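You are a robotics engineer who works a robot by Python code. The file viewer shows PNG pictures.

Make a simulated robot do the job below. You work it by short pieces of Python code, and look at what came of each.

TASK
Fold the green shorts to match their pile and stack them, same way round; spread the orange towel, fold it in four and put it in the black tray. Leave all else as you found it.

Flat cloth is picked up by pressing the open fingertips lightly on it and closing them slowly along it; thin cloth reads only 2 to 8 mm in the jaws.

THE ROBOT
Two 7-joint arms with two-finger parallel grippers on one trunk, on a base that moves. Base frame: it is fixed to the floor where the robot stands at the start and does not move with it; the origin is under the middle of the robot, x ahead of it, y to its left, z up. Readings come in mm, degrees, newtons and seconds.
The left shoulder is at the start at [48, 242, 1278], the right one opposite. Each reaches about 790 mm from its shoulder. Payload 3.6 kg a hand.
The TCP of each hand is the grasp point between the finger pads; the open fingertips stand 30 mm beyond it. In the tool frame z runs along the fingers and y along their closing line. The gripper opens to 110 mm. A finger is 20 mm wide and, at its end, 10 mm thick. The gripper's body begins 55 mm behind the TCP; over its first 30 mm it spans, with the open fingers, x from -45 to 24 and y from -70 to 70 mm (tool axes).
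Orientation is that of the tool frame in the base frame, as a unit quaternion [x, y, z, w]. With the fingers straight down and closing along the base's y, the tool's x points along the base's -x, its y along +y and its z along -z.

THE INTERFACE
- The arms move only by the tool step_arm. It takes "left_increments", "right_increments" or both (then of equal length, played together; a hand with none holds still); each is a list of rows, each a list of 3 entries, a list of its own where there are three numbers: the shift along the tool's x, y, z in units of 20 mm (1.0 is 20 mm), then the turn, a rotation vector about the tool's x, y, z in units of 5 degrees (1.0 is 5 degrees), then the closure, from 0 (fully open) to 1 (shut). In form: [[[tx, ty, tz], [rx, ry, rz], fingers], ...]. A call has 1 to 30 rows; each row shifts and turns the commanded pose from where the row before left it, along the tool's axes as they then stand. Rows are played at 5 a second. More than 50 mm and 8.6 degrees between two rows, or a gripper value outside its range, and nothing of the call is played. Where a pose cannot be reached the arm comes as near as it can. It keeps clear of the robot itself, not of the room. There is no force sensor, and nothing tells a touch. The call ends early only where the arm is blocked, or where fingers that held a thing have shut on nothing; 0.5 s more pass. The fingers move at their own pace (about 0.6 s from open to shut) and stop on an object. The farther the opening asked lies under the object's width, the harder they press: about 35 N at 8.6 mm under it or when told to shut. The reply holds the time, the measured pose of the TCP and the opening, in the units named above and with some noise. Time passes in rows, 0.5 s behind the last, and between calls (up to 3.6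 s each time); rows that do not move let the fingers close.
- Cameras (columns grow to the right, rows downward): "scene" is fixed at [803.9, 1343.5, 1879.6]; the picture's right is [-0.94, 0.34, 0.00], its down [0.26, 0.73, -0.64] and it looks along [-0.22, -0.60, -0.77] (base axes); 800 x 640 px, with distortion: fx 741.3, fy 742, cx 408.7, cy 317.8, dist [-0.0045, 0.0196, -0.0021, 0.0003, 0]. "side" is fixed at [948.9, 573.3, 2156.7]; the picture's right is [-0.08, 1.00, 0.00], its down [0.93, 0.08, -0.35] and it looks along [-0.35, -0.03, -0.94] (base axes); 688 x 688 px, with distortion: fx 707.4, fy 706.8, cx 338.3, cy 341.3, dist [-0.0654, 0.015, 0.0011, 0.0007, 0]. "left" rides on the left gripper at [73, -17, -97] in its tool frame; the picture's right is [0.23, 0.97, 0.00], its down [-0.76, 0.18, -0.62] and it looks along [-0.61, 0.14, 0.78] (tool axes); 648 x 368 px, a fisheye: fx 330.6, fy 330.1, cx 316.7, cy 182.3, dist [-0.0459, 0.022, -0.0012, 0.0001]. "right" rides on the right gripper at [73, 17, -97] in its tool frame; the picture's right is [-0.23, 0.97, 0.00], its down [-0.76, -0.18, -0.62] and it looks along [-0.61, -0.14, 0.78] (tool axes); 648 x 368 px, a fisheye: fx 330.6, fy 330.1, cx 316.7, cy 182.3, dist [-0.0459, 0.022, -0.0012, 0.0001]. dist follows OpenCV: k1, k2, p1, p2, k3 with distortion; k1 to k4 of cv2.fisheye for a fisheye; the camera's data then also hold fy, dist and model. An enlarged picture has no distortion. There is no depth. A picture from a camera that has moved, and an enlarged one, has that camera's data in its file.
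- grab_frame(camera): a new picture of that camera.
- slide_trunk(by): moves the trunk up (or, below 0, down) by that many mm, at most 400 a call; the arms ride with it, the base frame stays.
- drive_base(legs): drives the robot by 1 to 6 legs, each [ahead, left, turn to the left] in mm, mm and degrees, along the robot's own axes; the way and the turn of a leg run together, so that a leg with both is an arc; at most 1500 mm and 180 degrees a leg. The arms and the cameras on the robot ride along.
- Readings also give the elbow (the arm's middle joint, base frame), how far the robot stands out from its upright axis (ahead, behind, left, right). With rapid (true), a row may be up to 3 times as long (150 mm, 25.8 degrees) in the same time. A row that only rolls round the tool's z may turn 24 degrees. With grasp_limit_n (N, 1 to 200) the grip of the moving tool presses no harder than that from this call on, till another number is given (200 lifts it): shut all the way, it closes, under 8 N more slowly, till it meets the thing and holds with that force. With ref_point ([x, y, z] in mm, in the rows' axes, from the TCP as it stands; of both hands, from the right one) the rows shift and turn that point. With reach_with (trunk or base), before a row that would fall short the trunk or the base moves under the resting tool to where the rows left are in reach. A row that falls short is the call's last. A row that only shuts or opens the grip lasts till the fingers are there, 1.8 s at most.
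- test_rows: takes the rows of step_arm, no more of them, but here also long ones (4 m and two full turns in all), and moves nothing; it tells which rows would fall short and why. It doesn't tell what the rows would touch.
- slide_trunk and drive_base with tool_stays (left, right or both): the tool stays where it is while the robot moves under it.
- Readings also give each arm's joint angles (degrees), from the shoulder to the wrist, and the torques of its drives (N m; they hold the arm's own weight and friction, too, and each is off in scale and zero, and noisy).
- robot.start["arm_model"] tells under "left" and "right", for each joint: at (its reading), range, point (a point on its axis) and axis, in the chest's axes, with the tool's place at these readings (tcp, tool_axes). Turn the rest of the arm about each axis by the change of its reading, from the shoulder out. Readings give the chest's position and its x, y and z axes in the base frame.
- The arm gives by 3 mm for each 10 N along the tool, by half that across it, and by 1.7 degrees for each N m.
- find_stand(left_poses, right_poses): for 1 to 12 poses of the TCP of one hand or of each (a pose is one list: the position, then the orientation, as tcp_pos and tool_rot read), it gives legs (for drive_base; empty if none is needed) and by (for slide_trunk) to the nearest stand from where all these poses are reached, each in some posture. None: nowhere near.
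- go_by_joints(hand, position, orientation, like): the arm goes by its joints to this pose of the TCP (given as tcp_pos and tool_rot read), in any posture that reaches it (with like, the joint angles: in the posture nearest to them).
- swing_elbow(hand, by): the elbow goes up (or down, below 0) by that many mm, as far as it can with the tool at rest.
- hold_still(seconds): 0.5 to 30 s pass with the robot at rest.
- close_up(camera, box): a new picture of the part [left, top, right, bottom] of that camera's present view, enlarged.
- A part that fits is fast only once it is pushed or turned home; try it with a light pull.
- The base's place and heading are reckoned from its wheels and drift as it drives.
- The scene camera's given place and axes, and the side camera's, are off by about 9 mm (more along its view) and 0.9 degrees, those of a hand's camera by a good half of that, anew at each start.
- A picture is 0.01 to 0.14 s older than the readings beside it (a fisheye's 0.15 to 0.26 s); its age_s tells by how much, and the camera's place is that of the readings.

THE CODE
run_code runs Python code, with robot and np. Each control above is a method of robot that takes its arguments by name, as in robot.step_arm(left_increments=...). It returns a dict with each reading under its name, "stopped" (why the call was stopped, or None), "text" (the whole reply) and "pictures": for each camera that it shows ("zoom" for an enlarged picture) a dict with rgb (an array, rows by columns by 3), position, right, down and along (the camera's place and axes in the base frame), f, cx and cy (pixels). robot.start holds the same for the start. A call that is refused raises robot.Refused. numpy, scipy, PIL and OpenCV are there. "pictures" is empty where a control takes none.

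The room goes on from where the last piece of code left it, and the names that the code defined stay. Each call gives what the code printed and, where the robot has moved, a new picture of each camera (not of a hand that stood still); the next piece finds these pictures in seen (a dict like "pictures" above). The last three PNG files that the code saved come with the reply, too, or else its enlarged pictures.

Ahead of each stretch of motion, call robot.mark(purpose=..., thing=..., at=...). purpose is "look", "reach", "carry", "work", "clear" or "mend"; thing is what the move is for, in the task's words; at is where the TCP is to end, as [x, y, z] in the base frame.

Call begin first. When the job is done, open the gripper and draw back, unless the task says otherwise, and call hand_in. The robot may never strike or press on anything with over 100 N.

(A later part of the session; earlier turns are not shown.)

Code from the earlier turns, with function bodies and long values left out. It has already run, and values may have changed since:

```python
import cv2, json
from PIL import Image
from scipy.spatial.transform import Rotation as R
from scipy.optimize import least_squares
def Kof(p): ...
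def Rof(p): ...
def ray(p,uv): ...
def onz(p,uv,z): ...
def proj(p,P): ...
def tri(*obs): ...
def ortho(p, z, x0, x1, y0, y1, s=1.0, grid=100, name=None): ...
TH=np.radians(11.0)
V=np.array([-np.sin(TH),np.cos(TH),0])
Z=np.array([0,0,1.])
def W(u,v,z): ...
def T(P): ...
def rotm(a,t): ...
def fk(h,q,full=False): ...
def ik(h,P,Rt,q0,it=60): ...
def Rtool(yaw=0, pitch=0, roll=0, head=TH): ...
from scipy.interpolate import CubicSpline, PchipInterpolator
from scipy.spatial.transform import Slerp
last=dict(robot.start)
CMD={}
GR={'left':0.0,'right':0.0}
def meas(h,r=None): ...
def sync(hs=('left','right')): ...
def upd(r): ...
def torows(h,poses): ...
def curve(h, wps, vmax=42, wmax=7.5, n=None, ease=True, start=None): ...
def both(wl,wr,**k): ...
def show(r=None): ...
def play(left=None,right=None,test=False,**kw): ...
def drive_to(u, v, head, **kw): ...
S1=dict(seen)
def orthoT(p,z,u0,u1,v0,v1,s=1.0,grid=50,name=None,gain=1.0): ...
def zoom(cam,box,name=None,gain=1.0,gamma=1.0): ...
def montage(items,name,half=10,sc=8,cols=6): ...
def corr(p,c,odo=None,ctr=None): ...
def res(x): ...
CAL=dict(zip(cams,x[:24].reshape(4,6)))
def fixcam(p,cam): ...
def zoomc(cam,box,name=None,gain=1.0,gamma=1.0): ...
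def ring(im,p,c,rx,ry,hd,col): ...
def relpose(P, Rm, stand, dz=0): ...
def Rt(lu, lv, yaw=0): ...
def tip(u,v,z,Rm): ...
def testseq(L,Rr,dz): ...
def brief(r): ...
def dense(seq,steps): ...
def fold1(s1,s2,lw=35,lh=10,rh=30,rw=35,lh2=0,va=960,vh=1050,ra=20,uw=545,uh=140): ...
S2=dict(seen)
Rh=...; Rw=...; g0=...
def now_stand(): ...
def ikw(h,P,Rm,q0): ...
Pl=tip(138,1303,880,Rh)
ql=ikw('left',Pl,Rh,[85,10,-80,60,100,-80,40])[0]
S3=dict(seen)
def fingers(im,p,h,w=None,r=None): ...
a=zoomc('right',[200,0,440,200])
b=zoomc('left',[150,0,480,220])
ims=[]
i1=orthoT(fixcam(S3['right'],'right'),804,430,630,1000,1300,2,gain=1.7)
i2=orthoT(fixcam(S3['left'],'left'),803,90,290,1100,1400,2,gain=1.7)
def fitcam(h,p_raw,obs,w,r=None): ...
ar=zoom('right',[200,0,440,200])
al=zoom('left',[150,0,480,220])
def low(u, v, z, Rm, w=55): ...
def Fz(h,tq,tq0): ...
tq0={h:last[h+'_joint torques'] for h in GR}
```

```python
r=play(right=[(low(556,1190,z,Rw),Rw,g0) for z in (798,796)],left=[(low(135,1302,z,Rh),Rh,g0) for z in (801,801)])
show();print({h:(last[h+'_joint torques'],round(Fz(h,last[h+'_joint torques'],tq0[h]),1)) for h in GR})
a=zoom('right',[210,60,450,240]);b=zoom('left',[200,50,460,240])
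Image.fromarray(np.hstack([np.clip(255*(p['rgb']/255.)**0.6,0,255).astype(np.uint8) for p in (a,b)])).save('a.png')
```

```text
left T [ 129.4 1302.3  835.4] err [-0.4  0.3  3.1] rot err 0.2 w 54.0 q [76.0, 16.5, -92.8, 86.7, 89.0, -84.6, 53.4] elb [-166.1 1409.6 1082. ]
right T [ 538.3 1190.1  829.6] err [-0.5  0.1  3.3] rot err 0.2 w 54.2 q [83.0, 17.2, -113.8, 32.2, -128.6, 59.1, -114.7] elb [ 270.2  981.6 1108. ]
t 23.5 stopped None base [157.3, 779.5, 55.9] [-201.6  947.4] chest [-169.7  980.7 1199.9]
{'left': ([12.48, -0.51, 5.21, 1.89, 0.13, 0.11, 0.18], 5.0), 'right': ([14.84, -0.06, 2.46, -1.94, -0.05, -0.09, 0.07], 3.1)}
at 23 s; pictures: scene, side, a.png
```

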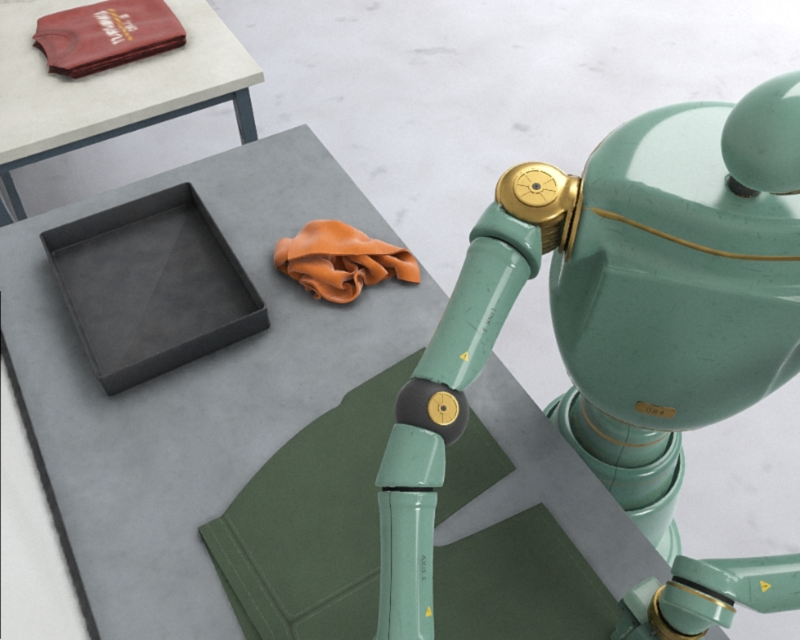

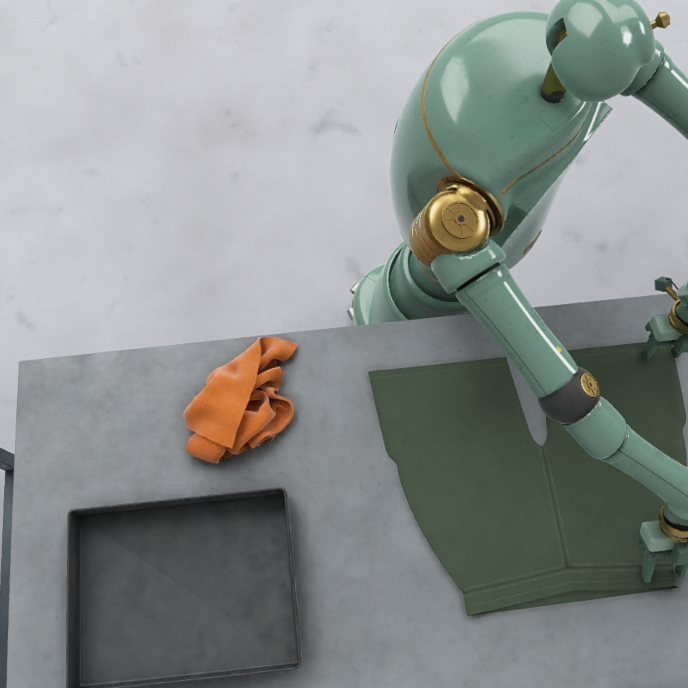

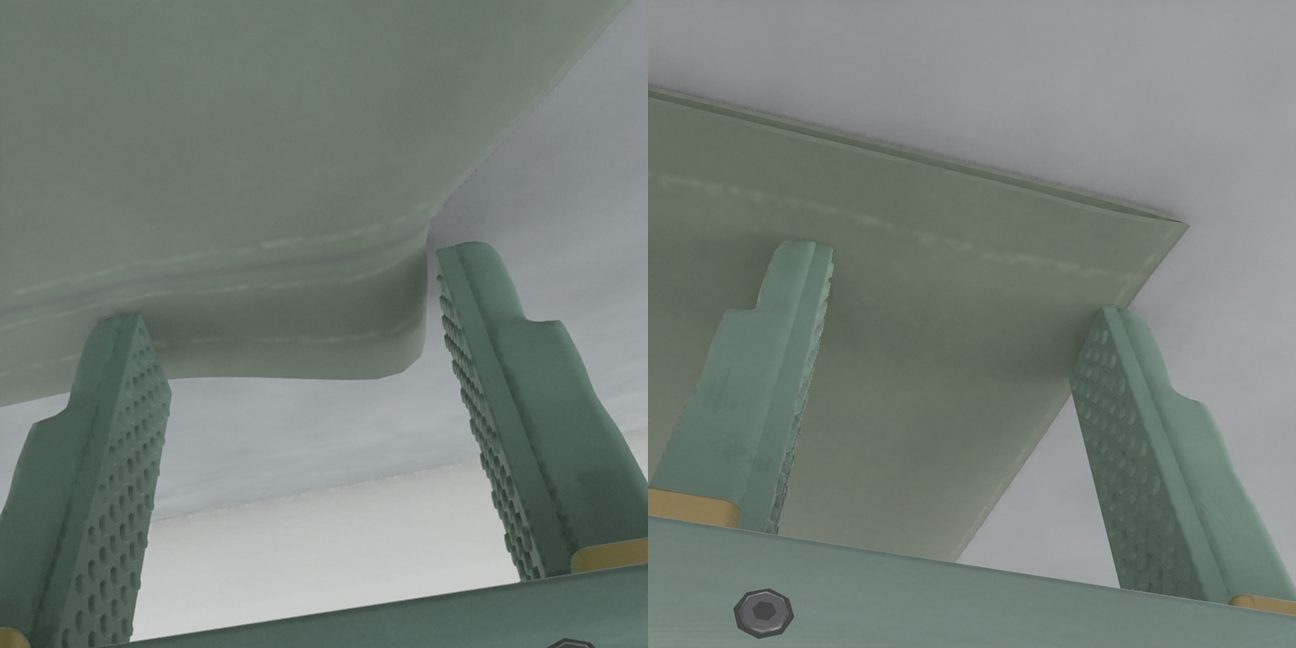

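```python
def closing(h,w0,shift,n=6):
    # shift: total motion of the TCP while the jaws go from w0 to shut
    P,Rm=CMD[h];ws=list(np.linspace(w0,15,n+1)[1:])
    out=[(P+np.array(shift)*(w0-w)/(w0-4),Rm,1-w/110) for w in ws]
    out+=[(P+np.array(shift),Rm,1.0)]*3
    return out
robot.mark(purpose='work',thing='green shorts, pinch the left side seam',at=(CMD['left'][0]-22*V).tolist())
r=play(left=closing('left',54,-22*V),right=closing('right',54,-20*V));show()
def hz(name='a.png',bl=[200,50,460,240],br=[210,60,450,240],g=0.6):
    a=zoom('right',br);b=zoom('left',bl)
    Image.fromarray(np.hstack([cv2.resize(np.clip(255*(p['rgb']/255.)**g,0,255).astype(np.uint8),(540,540),interpolation=cv2.INTER_AREA) for p in (a,b)])).save(name)
hz()
```

```text
left T [ 130.2 1279.5  836.3] err [ 0.4 -0.5  4. ] rot err 0.3 w 4.0 q [75.9, 14.7, -93.6, 88.6, 88.1, -85.5, 57.7] elb [-158.  1403.7 1080.2]
right T [ 538.1 1170.2  829. ] err [-0.7  0.2  2.7] rot err 0.2 w 7.9 q [84.9, 23.0, -115.8, 42.5, -132.0, 59.6, -109.1] elb [ 287.6  955.6 1119.1]
t 25.5 stopped None base [157.3, 779.5, 55.9] [-201.6  947.4] chest [-169.7  980.7 1199.9]
at 26 s; pictures: scene, right, left, side, a.png
```

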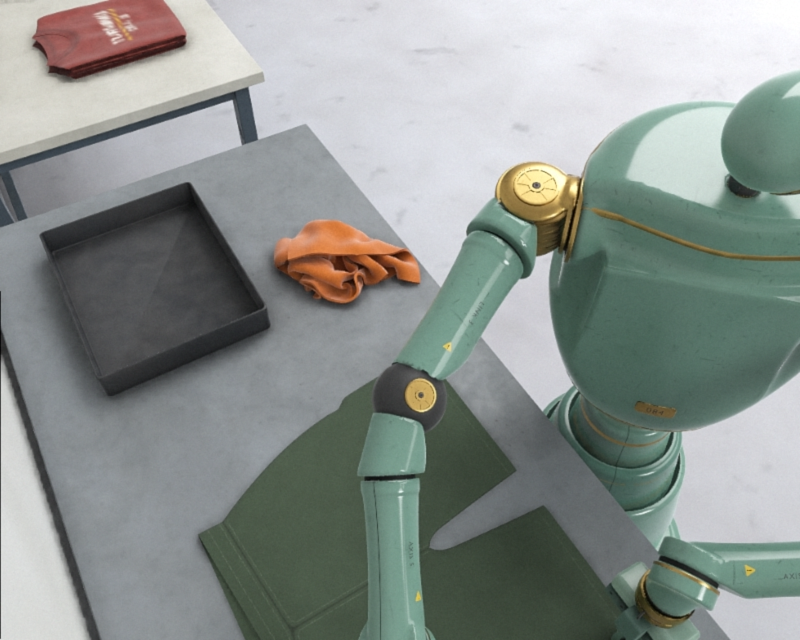

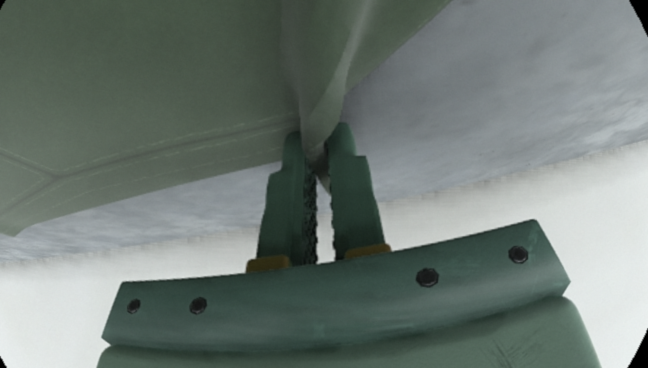

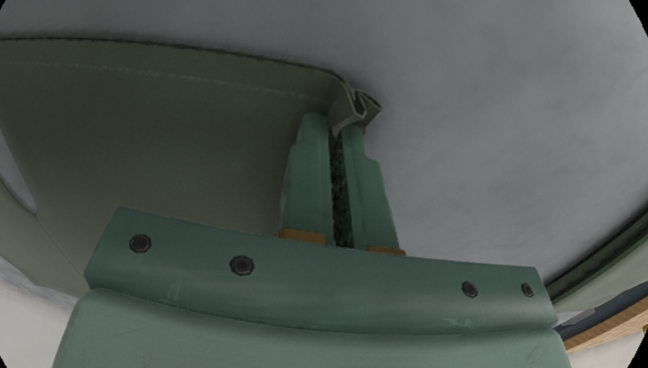

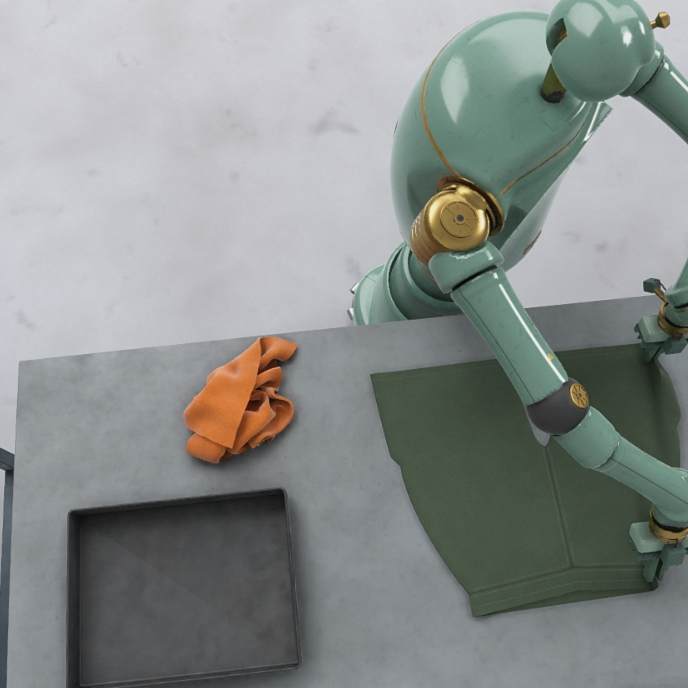

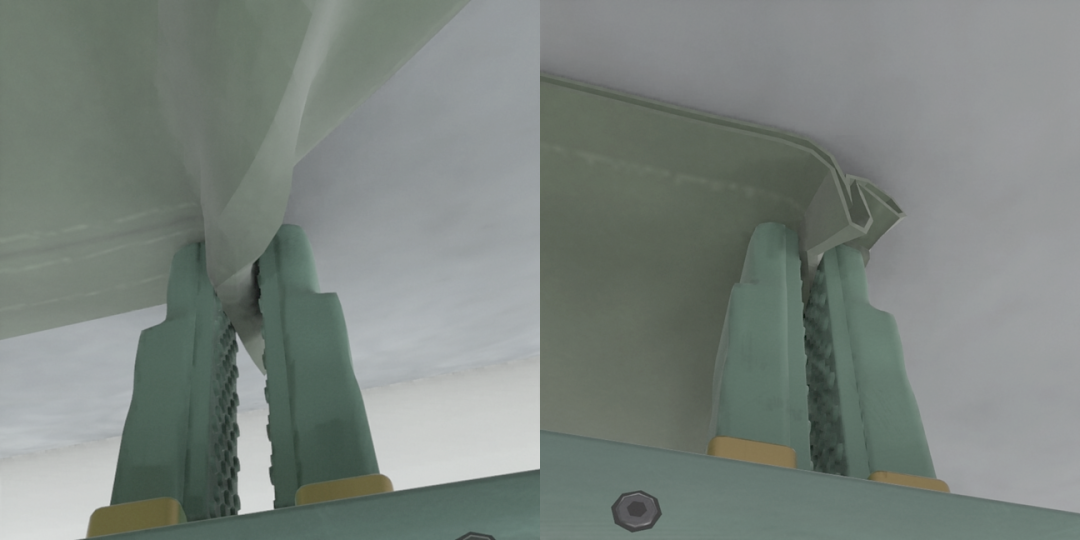

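```python
z0=803
a=lambda r,l=35:Rt(l,r); b=lambda r,l=10:Rt(l,r)
upR=[(tip(553,1152,z0+55,a(0)),a(0),1),(tip(548,1102,z0+98,a(5)),a(5),1),(tip(545,1031,z0+116,a(12)),a(12),1),(tip(545,962,z0+102,a(20)),a(20),1)]
upL=[(tip(138,1256,z0+90,b(0)),b(0),1),(tip(145,1192,z0+172,b(0)),b(0),1),(tip(148,1122,z0+212,b(3)),b(3),1),(tip(148,1050,z0+228,b(5)),b(5),1)]
dnR=[(tip(548,925,z0+72,a(27)),a(27),1),(tip(553,900,z0+40,a(33)),a(33),1),(tip(556,888,z0+18,a(36)),a(36),1)]
dnL=[(tip(145,925,z0+180,b(14,6)),b(14,6),1),(tip(140,830,z0+95,b(24,3)),b(24,3),1),(tip(135,778,z0+16,b(30,0)),b(30,0),1)]
s1=now_stand();s2=(-198,595,45)
def full(up,dn):
    seq=[(p,r_,s1) for p,r_,g in up]+[(up[-1][0],up[-1][1],s2)]+[(p,r_,s2) for p,r_,g in dn]
    return dense(seq,[2,2,2,8,3,3,3])
print(brief(testseq(full(upL,dnL),full(upR,dnR),0)))
def paired(wl,wr,n):
    # both hands pass their waypoints at the same time
    out={}
    for h,w in (('left',wl),('right',wr)):
        Ps=np.array([CMD[h][0]]+[x[0] for x in w]);Rs=R.from_matrix([CMD[h][1]]+[x[1] for x in w]);gs=[GR[h]]+[x[2] for x in w]
        s=np.r_[0,np.cumsum(n)];N=int(round(s[-1]))+1
        wt=np.ones(N);wt[0]=0.55;wt[-1]=0.45;ss=np.minimum(np.cumsum(wt)/wt.sum()*s[-1],s[-1])
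        fp=PchipInterpolator(s,Ps);fr=Slerp(s,Rs)
        out[h]=[(fp(x),fr(x).as_matrix(),float(np.interp(x,s,gs))) for x in ss]
    return out
robot.mark(purpose='work',thing='green shorts, fold left half over right',at=upL[-1][0].tolist())
r=play(**paired(upL,upR,[3.5,3.5,2.5,2.5]));show()
```

```text
OK every row is in reach
left T [ 143.8 1045.8 1059.4] err [ 1.  -1.6 -1. ] rot err 0.3 w 3.6 q [111.8, -17.9, -90.6, 91.9, 124.1, -102.8, 97.1] elb [ -39.4 1276.  1266.1]
right T [527.6 953.5 928.3] err [-0.2 -0.1  0.2] rot err 0.2 w 7.7 q [100.2, 79.5, -115.3, 100.8, -145.1, 48.8, -96.5] elb [ 287.7  667.3 1188.1]
t 28.6 stopped None base [157.3, 779.6, 55.9] [-201.6  947.5] chest [-168.2  980.7 1199.6]
at 29 s; pictures: scene, right, left, side
```

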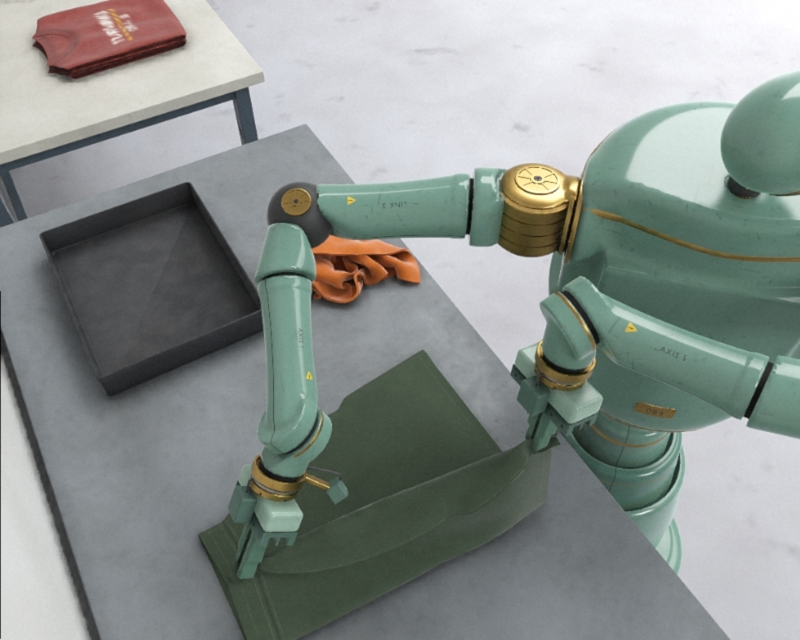

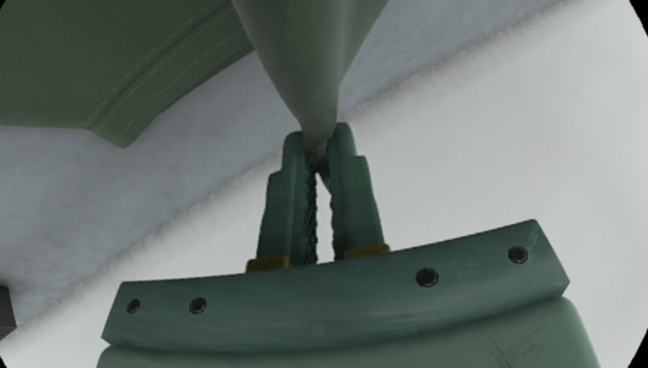

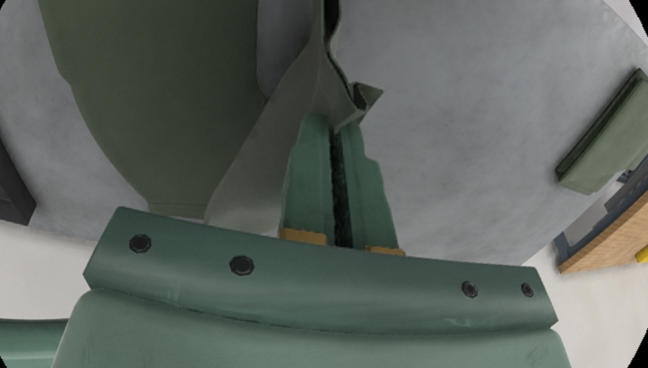

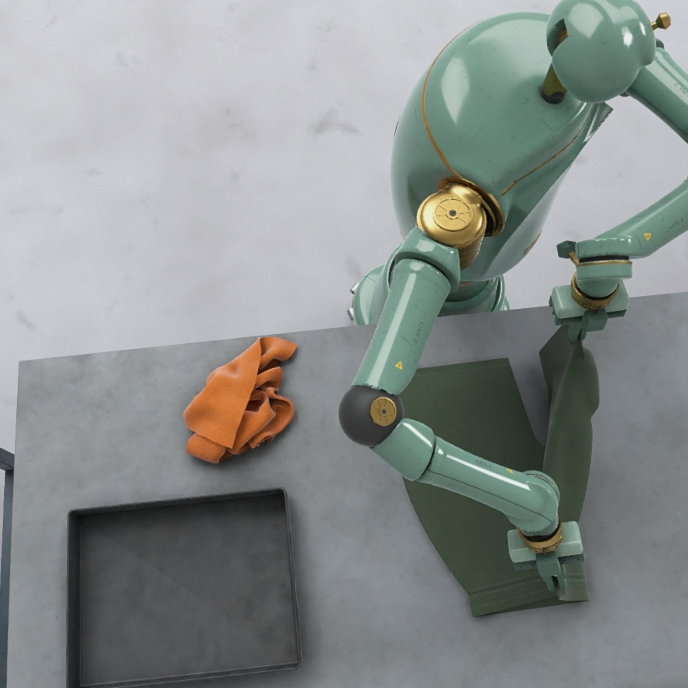

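```python
robot.mark(purpose='work',thing='green shorts, fold left half over right',at=upL[-1][0].tolist())
r=drive_to(-198,597,45,tool_stays='both');show()
print(brief(play(test=True,**paired(dnL,dnR,[4,4,3.5]))))
```

```text
leg [-245.  -250.6    0.1]
left T [ 143.1 1045.2 1059.4] err [0. 0. 0.] rot err 0.0 w 3.6 q [100.1, 21.5, -84.2, 84.5, 117.7, -107.9, 52.2] elb [-171.5 1087.7 1211.9]
right T [528.  954.5 928.2] err [0. 0. 0.] rot err 0.0 w 7.7 q [89.1, 10.4, -104.1, 26.6, -124.5, 53.0, -110.7] elb [ 258.4  668.8 1143. ]
t 37.0 stopped None base [229.9, 430.1, 56.0] [-197.   590.5] chest [-163.9  629.4 1199.5]
every row is in reach
OK every row is in reach
at 37 s; pictures: scene, side
```

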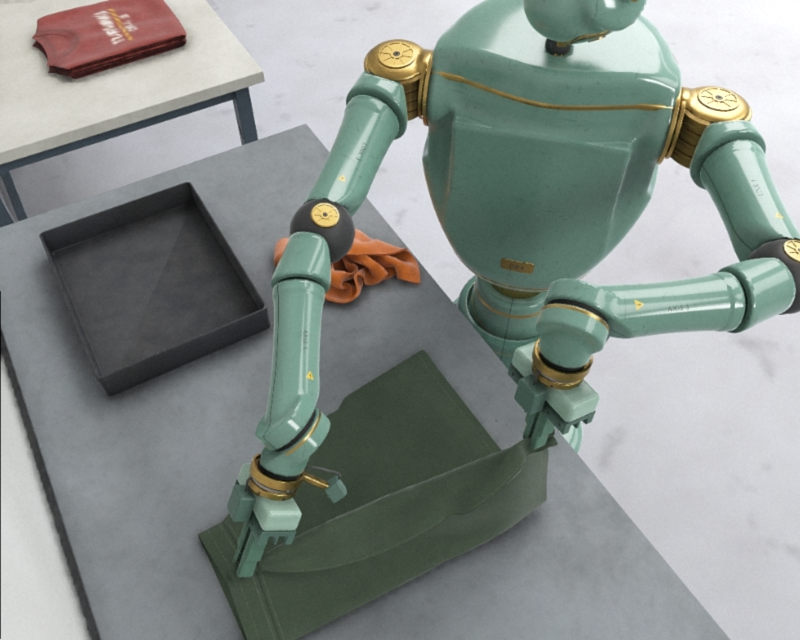

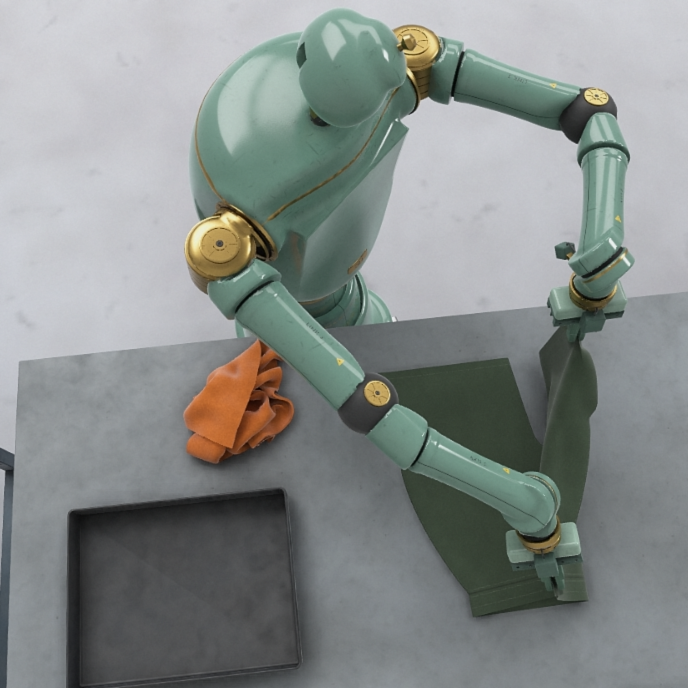

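```python
dnR=[(tip(548,927,z0+72,a(27)),a(27),1),(tip(553,903,z0+40,a(33)),a(33),1),(tip(556,892,z0+17,a(38)),a(38),1)]
dnL=[(tip(145,927,z0+180,b(14,6)),b(14,6),1),(tip(140,833,z0+95,b(24,3)),b(24,3),1),(tip(135,783,z0+18,b(32,0)),b(32,0),1)]
robot.mark(purpose='work',thing='green shorts, fold left half over right',at=dnL[-1][0].tolist())
tr=paired(dnL,dnR,[4,4,3.5])
if brief(play(test=True,**tr)).startswith('OK'):
    r=play(**tr);show()
    sz=zoomc('side',[350,300,688,640]);sc=zoomc('scene',[170,300,560,640])
    Image.fromarray(np.hstack([orthoT(p,806,40,640,660,1120,1.3,gain=1.5) for p in (sz,sc)])).save('a.png')
```

```text
every row is in reach
left T [135.9 766.8 846. ] err [ 0.9 -0.3 -0.4] rot err 0.1 w 3.6 q [74.9, -23.4, -107.6, 73.3, 102.0, -130.7, 104.5] elb [ -38.8  884.7 1082.1]
right T [538.5 876.3 839.3] err [-0.3 -0.5 -0.1] rot err 0.3 w 7.8 q [77.0, 32.5, -99.4, 53.0, -151.5, 29.3, -67.4] elb [ 304.4  554.2 1094. ]
t 41.5 stopped None base [229.9, 430.1, 56.0] [-197.   590.5] chest [-163.6  628.9 1200.1]
at 41 s; pictures: scene, right, left, side, a.png
```

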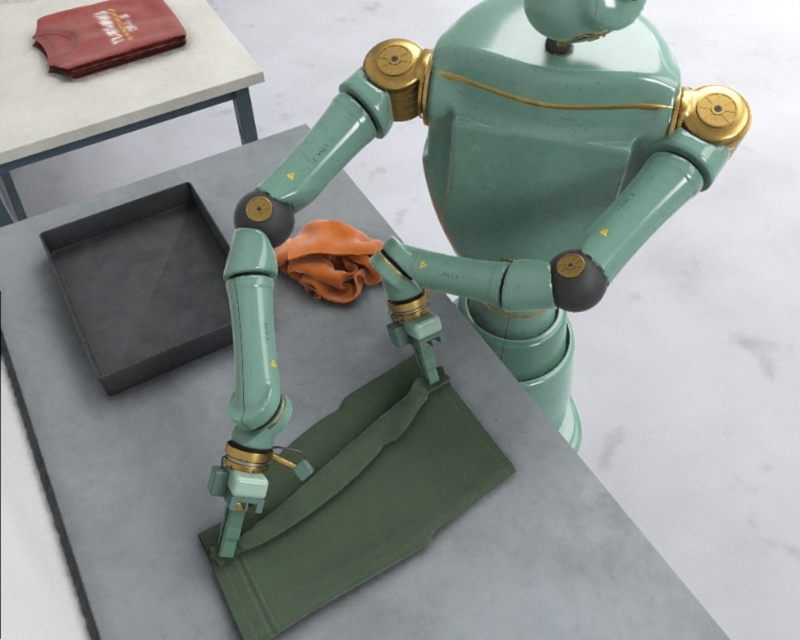

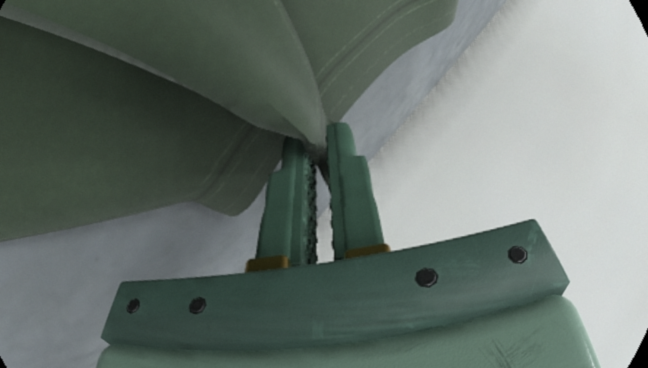

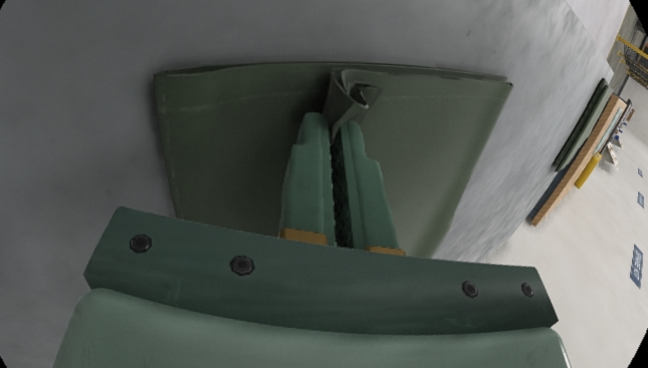

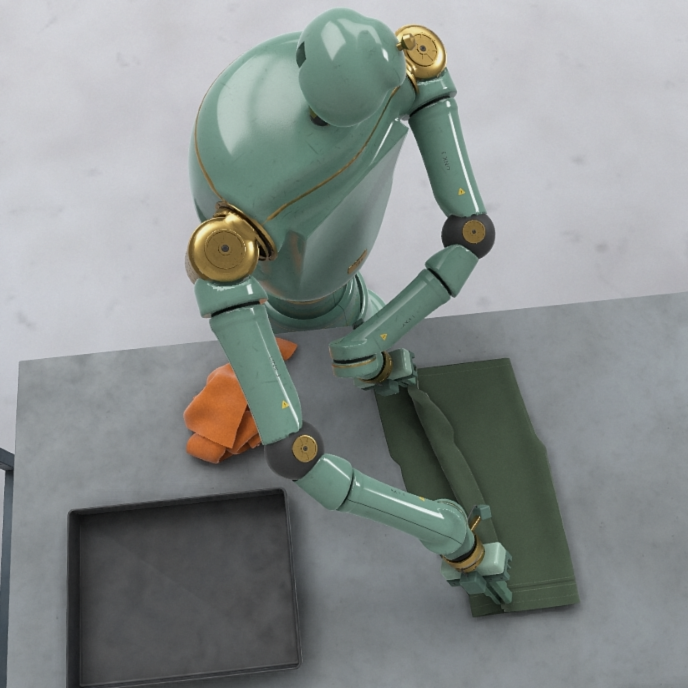

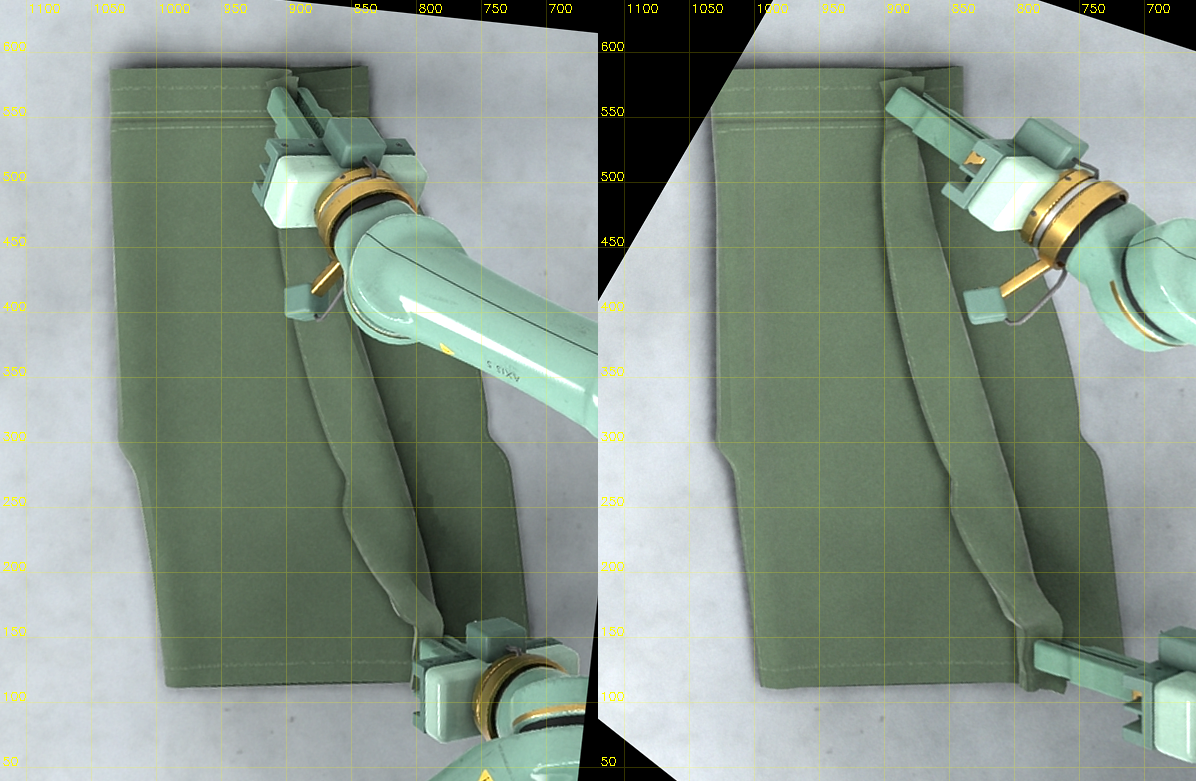

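```python
g1=1-30/110
relR=[(tip(556,888,z0+22,a(38)),a(38),g1),(tip(556,862,z0+24,a(34)),a(34),g1),(tip(552,835,z0+30,a(28)),a(28),g1),(tip(490,810,z0+110,a(15,30)),a(15,30),0.5)]
relL=[(tip(135,780,z0+22,b(30,0)),b(30,0),g1),(tip(135,755,z0+22,b(22,0)),b(22,0),g1),(tip(135,728,z0+26,b(13,0)),b(13,0),g1),(tip(150,790,z0+110,b(5,0)),b(5,0),0.5)]
tr=paired(relL,relR,[2.5,2,2,4])
robot.mark(purpose='clear',thing='green shorts',at=relL[-1][0].tolist())
if brief(play(test=True,**tr)).startswith('OK'):
    r=play(**tr);show()
    sz=zoomc('side',[350,300,688,640]);sc=zoomc('scene',[170,300,560,640])
    Image.fromarray(np.hstack([orthoT(p,806,40,640,660,1120,1.3,gain=1.5) for p in (sz,sc)])).save('a.png')
```

```text
every row is in reach
left T [150.2 787.  943.6] err [ 0.2 -0.4  0.7] rot err 0.2 w 54.6 q [80.8, -8.6, -85.1, 86.4, 112.5, -123.9, 91.0] elb [ -62.7  966.6 1110.7]
right T [474.9 802.1 937.9] err [-0.1 -1.1 -0.2] rot err 0.2 w 55.2 q [100.8, 46.3, -113.2, 88.7, -141.2, 67.5, -91.6] elb [ 332.8  491.4 1199.2]
t 44.1 stopped None base [229.9, 430.1, 56.0] [-197.   590.5] chest [-163.8  628.8 1200.2]
at 44 s; pictures: scene, right, left, side, a.png
```

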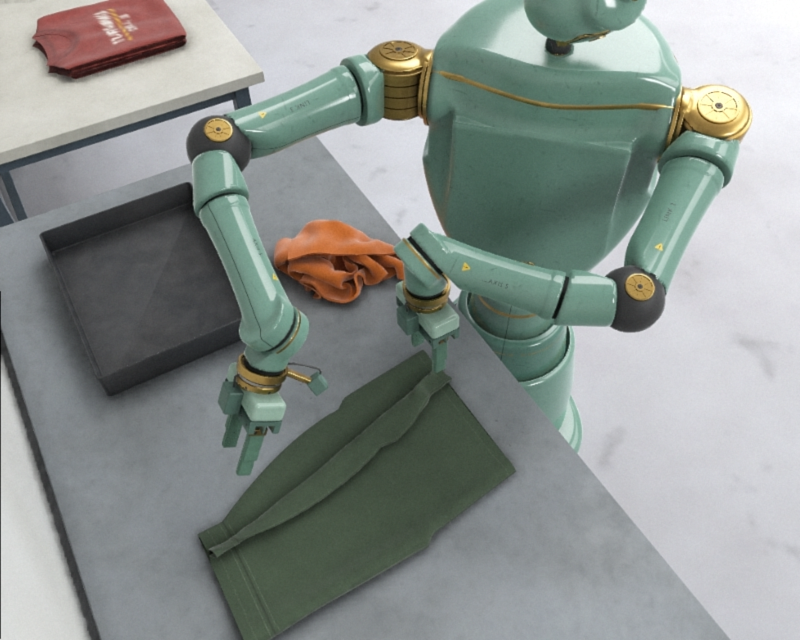

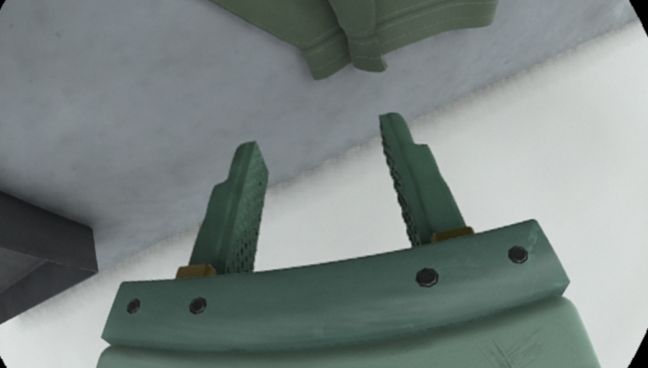

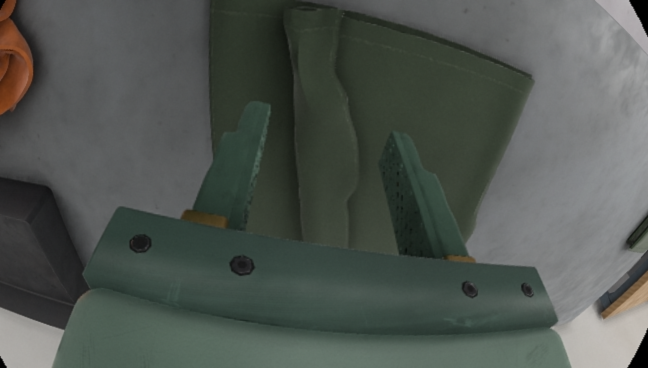

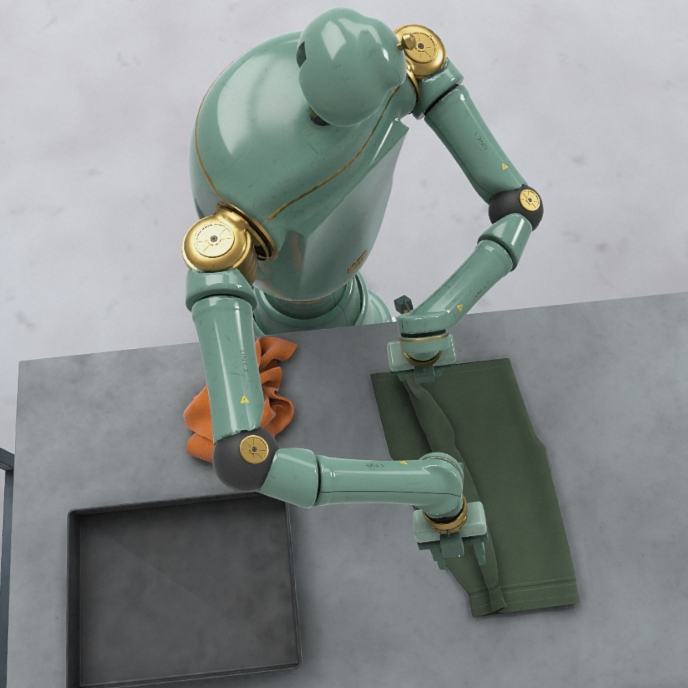

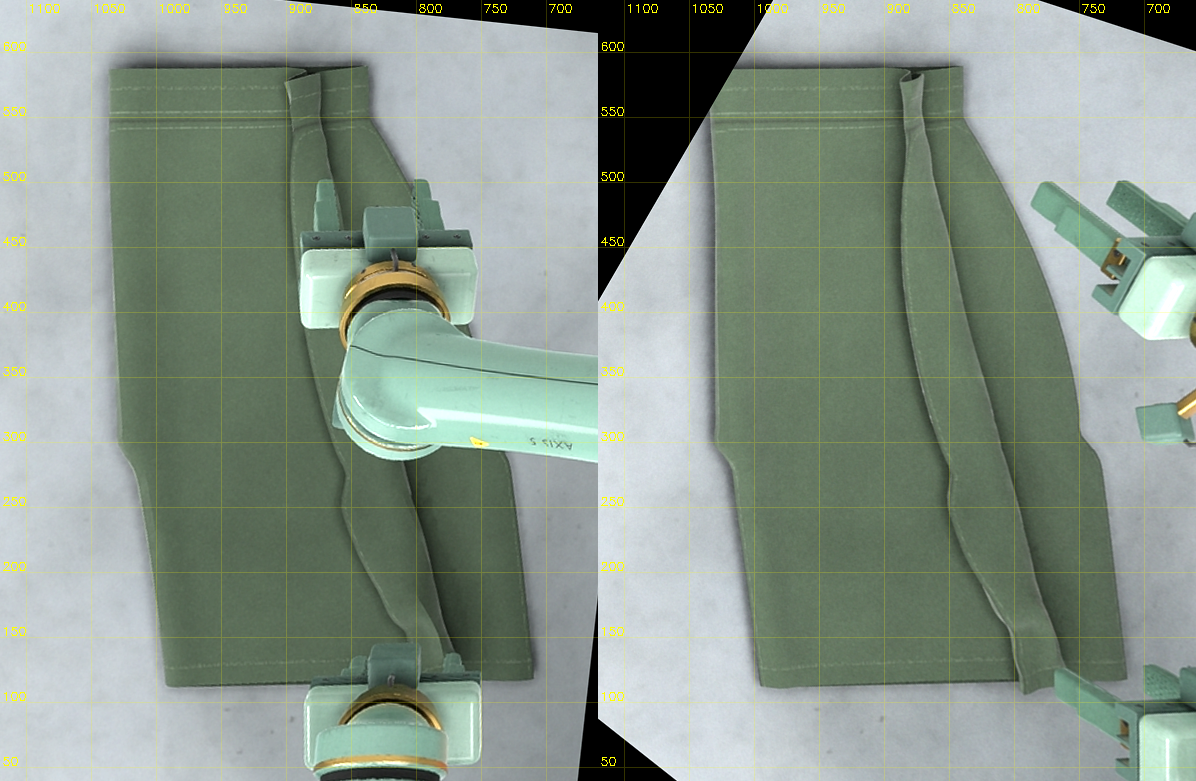

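```python
robot.mark(purpose='mend',thing='green shorts, turned-back side seam',at=W(215,840,850).tolist())
r=drive_to(-205,830,22);show()
Ra=Rt(0,-4,12);Rb=Rt(0,-4,10);g2=1-80/110
tr=both([(tip(215,812,838,Ra),Ra,g2)],[(tip(405,858,838,Rb),Rb,g2)])
t=play(test=True,left=tr['left']+[(tip(215,812,806,Ra),Ra,g2),(tip(235,700,806,Ra),Ra,g2)],right=tr['right']+[(tip(405,858,806,Rb),Rb,g2),(tip(425,740,806,Rb),Rb,g2)])
if brief(t).startswith('OK'):
    r=play(**tr);show();hz(bl=[130,0,500,240],br=[150,0,520,240])
```

```text
leg [126.4 205.4 -23. ]
left T [189.  873.1 943.2] err [0. 0. 0.] rot err 0.0 w 54.6 q [80.8, -8.7, -85.2, 86.3, 112.4, -123.9, 91.0] elb [  63.2 1121.4 1111.1]
right T [494.3 761.3 937.6] err [0. 0. 0.] rot err 0.0 w 55.2 q [100.8, 46.3, -113.2, 88.6, -141.1, 67.5, -91.6] elb [ 242.8  531.3 1199. ]
t 46.4 stopped None base [172.7, 662.6, 33.2] [-208.8  829.7] chest [-162.   849.3 1200.2]
left hand would fall short: row 11 (row 11: joint 2 at its end (1 is at the shoulder); short by 90.0 mm and 0.0 degrees; no clear posture reaches the last pose from here; it does with the base 0.0 mm ahead and -100.0 to the left; with reach_with the robot looks for a place from which the rows are in reach)
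at 46 s; pictures: scene, right, left, side
```

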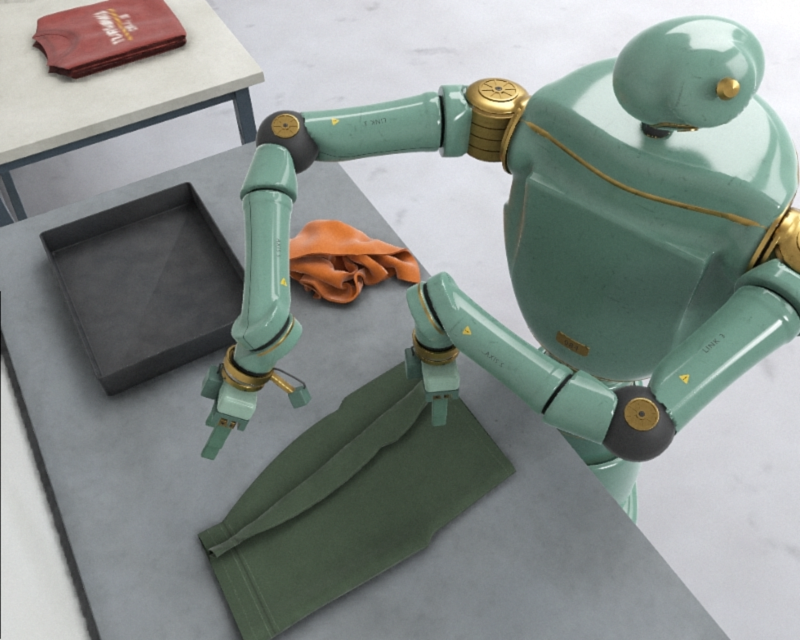

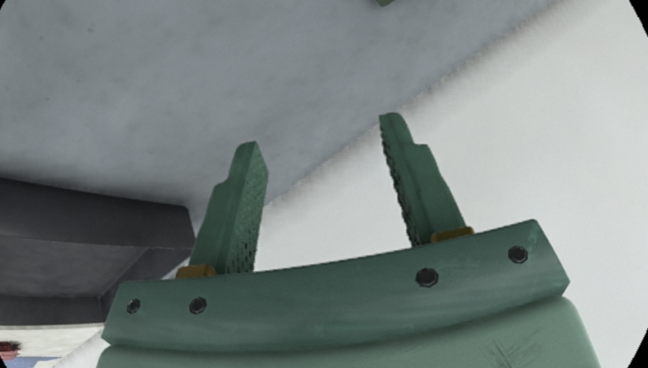

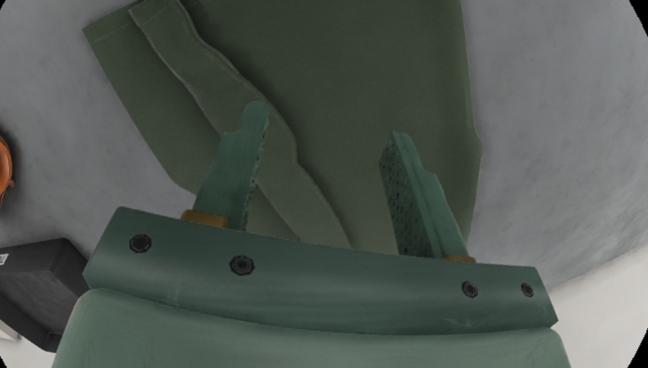

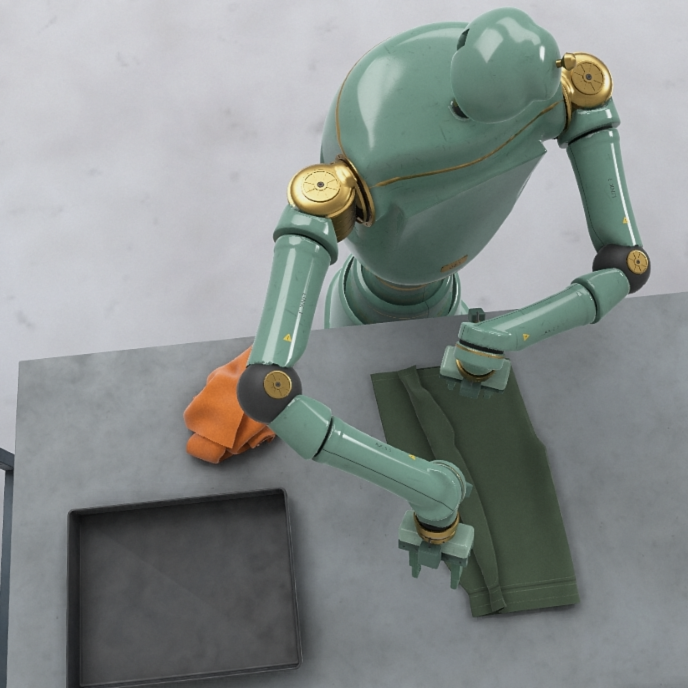

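```python
def Ry(yaw,lu=0,lv=0):
    # hand turned by yaw about the vertical, then fingers leaned toward +u by lu and toward +v by lv
    return (R.from_euler('z',TH)*R.from_euler('x',lv,degrees=True)*R.from_euler('y',-lu,degrees=True)*R.from_euler('z',yaw,degrees=True)*R.from_quat([0,1,0,0])).as_matrix()
s1=now_stand()
def chain(s3,l_lean=0):
    Rr=[(tip(400,830,880,Ry(50,10)),Ry(50,10),s1),(tip(322,885,840,Ry(104)),Ry(104),s1),(tip(322,885,807,Ry(104)),Ry(104),s1),(tip(350,765,807,Ry(104)),Ry(104),s1),(tip(315,765,805,Ry(90)),Ry(90),s1),(tip(315,765,1110,Ry(90)),Ry(90),s1)]
    L=[(tip(220,1000,900,Ry(30)),Ry(30),s1),(tip(260,1090,880,Ry(90)),Ry(90),s1),(tip(260,1090,880,Ry(90)),Ry(90),s1),(tip(315,1015,860,Ry(90,0,l_lean)),Ry(90,0,l_lean),s1),(tip(315,1015,805,Ry(90,0,l_lean)),Ry(90,0,l_lean),s1),(tip(315,1015,1110,Ry(90,0,l_lean)),Ry(90,0,l_lean),s1)]
    for v,z,lv in ((1900,1120,10),(1750,970,25),(1610,845,50),(1560,880,50)):
        Rr.append((tip(315,v,z,Ry(180,0,lv)),Ry(180,0,lv),s3));L.append((tip(68,v,z,Ry(180,0,lv)),Ry(180,0,lv),s3))
    st=[2,1,2,2,3,6,3,3,1]
    return dense(L,st),dense(Rr,st)
for s3 in ((-230,1480,45),(-230,1500,55),(-260,1520,40),(-220,1450,60),(-280,1550,35)):
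    print(s3,brief(testseq(*chain(s3),0)))
lp=zoomc('left',[100,0,480,250])
Image.fromarray(np.hstack([orthoT(p,807,40,640,660,1120,1.3,gain=1.5) for p in (lp,zoomc('scene',[170,300,560,640]))])).save('a.png')
```

```text
(-230, 1480, 45) l:row 14, 15, 16, 17, 18, 19, 20, 21, 22, 23, 24 (row 14: joint 5, 7 at its e | r:row 2, 3, 4, 5, 6, 7, 8, 9, 10, 11, 12, 13, 14, 15, 16, 17, 18, 19, 20, 21,
(-230, 1500, 55) l:row 14, 15, 16, 17, 18, 19, 20, 21, 22, 23, 24 (row 14: joint 5, 7 at its e | r:row 2, 3, 4, 5, 6, 7, 8, 9, 10, 11, 12, 13, 14, 15, 16, 17, 18, 19, 20, 21,
(-260, 1520, 40) l:row 14, 15, 16, 17, 18, 19, 20, 21, 22, 23, 24 (row 14: joint 5, 7 at its e | r:row 2, 3, 4, 5, 6, 7, 8, 9, 10, 11, 12, 13, 14, 15, 16, 17, 18, 19, 20, 21,
(-220, 1450, 60) l:row 14, 15, 16, 17, 18, 19, 20, 21, 22, 23, 24 (row 14: joint 5, 7 at its e | r:row 2, 3, 4, 5, 6, 7, 8, 9, 10, 11, 12, 13, 14, 15, 16, 17, 18, 19, 20, 21,
(-280, 1550, 35) l:row 14, 15, 16, 17, 18, 19, 20, 21, 22, 23, 24 (row 14: joint 5, 7 at its e | r:row 2, 3, 4, 5, 6, 7, 8, 9, 10, 11, 12, 13, 14, 15, 16, 17, 18, 19, 20, 21,
at 46 s; pictures: scene, side, a.png
```

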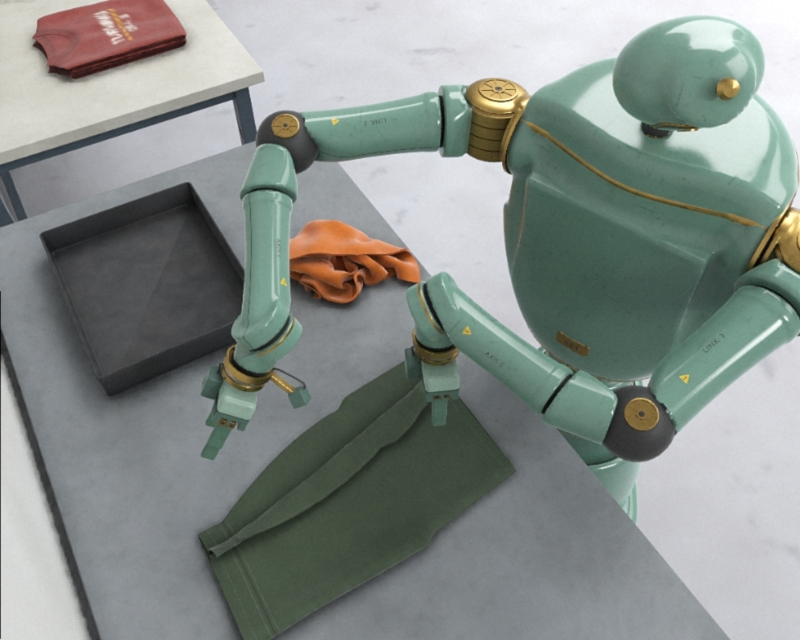

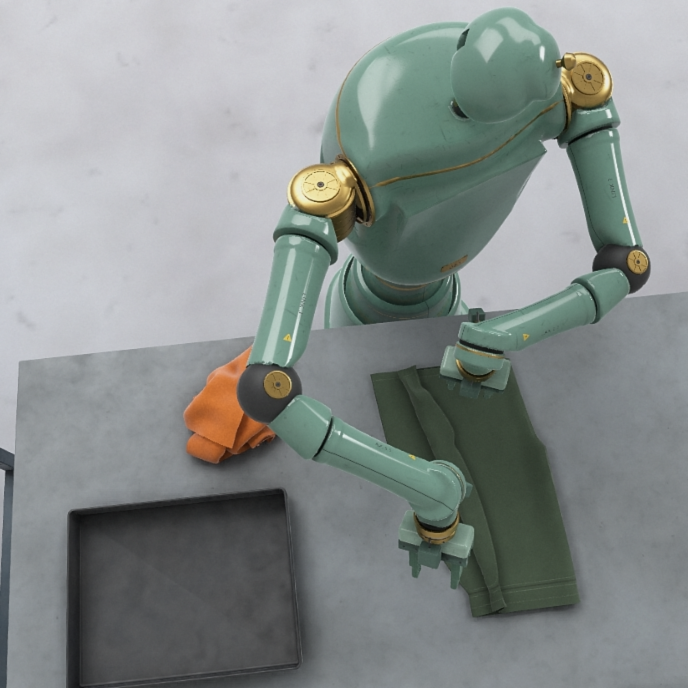

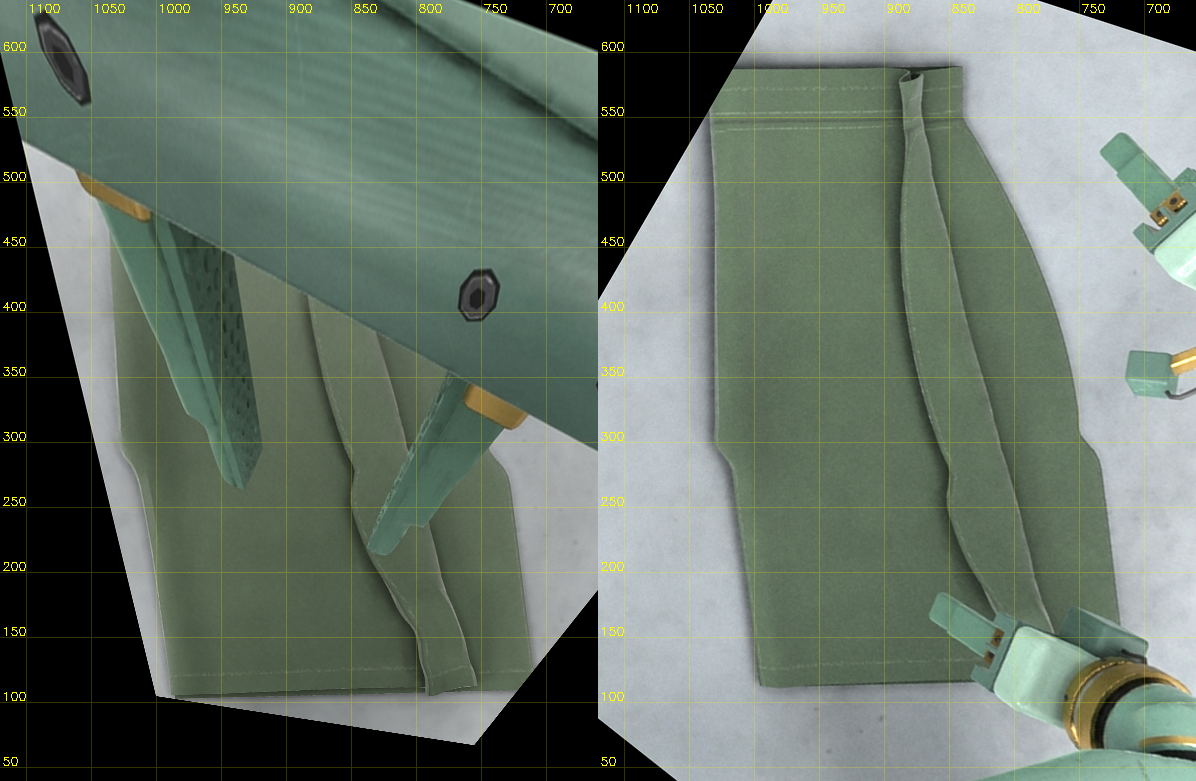

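```python
def iks(h,P,Rm,stand,seed,dz=0):
    p,r_=relpose(P,Rm,stand,dz);return ikw(h,p,r_,seed)
s3=(-230,1480,45)
for h,v,u3,seed in (('right',765,315,last['right_joint angles']),('left',1015,68,last['left_joint angles'])):
    for yaw in (-90,90):
        q=np.array(seed,float)
        for y in np.linspace(0,yaw,5)[1:]: q,e,el=iks(h,tip(315,v,805,Ry(y)),Ry(y),s1,q)
        print(h,yaw,'pinch',q.round(),round(e,1))
        q,e,el=iks(h,tip(315,v,1110,Ry(yaw)),Ry(yaw),s1,q);print('   lift',q.round(),round(e,1))
        for vv,z,lv in ((1900,1120,10),(1750,970,25),(1610,845,50)):
            q,e,el=iks(h,tip(u3,vv,z,Ry(yaw+90,0,lv)),Ry(yaw+90,0,lv),s3,q);print('   ',vv,q.round(),round(e,1))
```

```text
right -90 pinch [  85.   49. -106.  101. -126.   80.  -35.] 0.3
   lift [ 124.   52. -100.  105. -112.  119.  -55.] 0.1
    1900 [ 112.   -7. -103.   11. -104.  111. -153.] 8.5
    1750 [  95.   49.  -91.   97. -114.   73. -106.] 0.2
    1610 [  63.   77.  -92.  109.  -85.   13. -127.] 0.2
right 90 pinch [ 113.   33. -145.  101.  -95.   46. -170.] 114.2
   lift [ 145.   46. -129.  106.  -90.   97. -170.] 211.7
    1900 [ 116.    2. -111.   28.  -90.  103. -170.] 532.5
    1750 [ 122.   43. -130.   99.  -90.   45. -170.] 373.5
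    1610 [ 101.   73. -136.  109. -162.   -4. -170.] 154.5
left -90 pinch [  71.   -8.  -71.   42.   87. -102.  -33.] 0.1
   lift [ 102.   -7.  -64.   49.  134. -145.    0.] 0.2
    1900 [ 115.   19.  -88.   89.  143. -128.   70.] 0.1
    1750 [ 108.   -4. -103.  102.  124. -118.  100.] 0.0
    1610 [  75.  -21. -121.   73.  139. -162.  148.] 167.0
left 90 pinch [  72.   -8.  -74.   42.   90. -101.  147.] 0.1
   lift [ 109.   -5.  -81.   49.  140. -130.  170.] 0.3
    1900 [ 156.   -8. -145.   86.  162.  -74.  170.] 139.1
    1750 [ 168.  -21. -145.  110.  162.  -30.  170.] 165.1
    1610 [ 168.  -21. -130.  117.  162.    6.  170.] 335.1
at 46 s; pictures: none, as the robot has not moved
```

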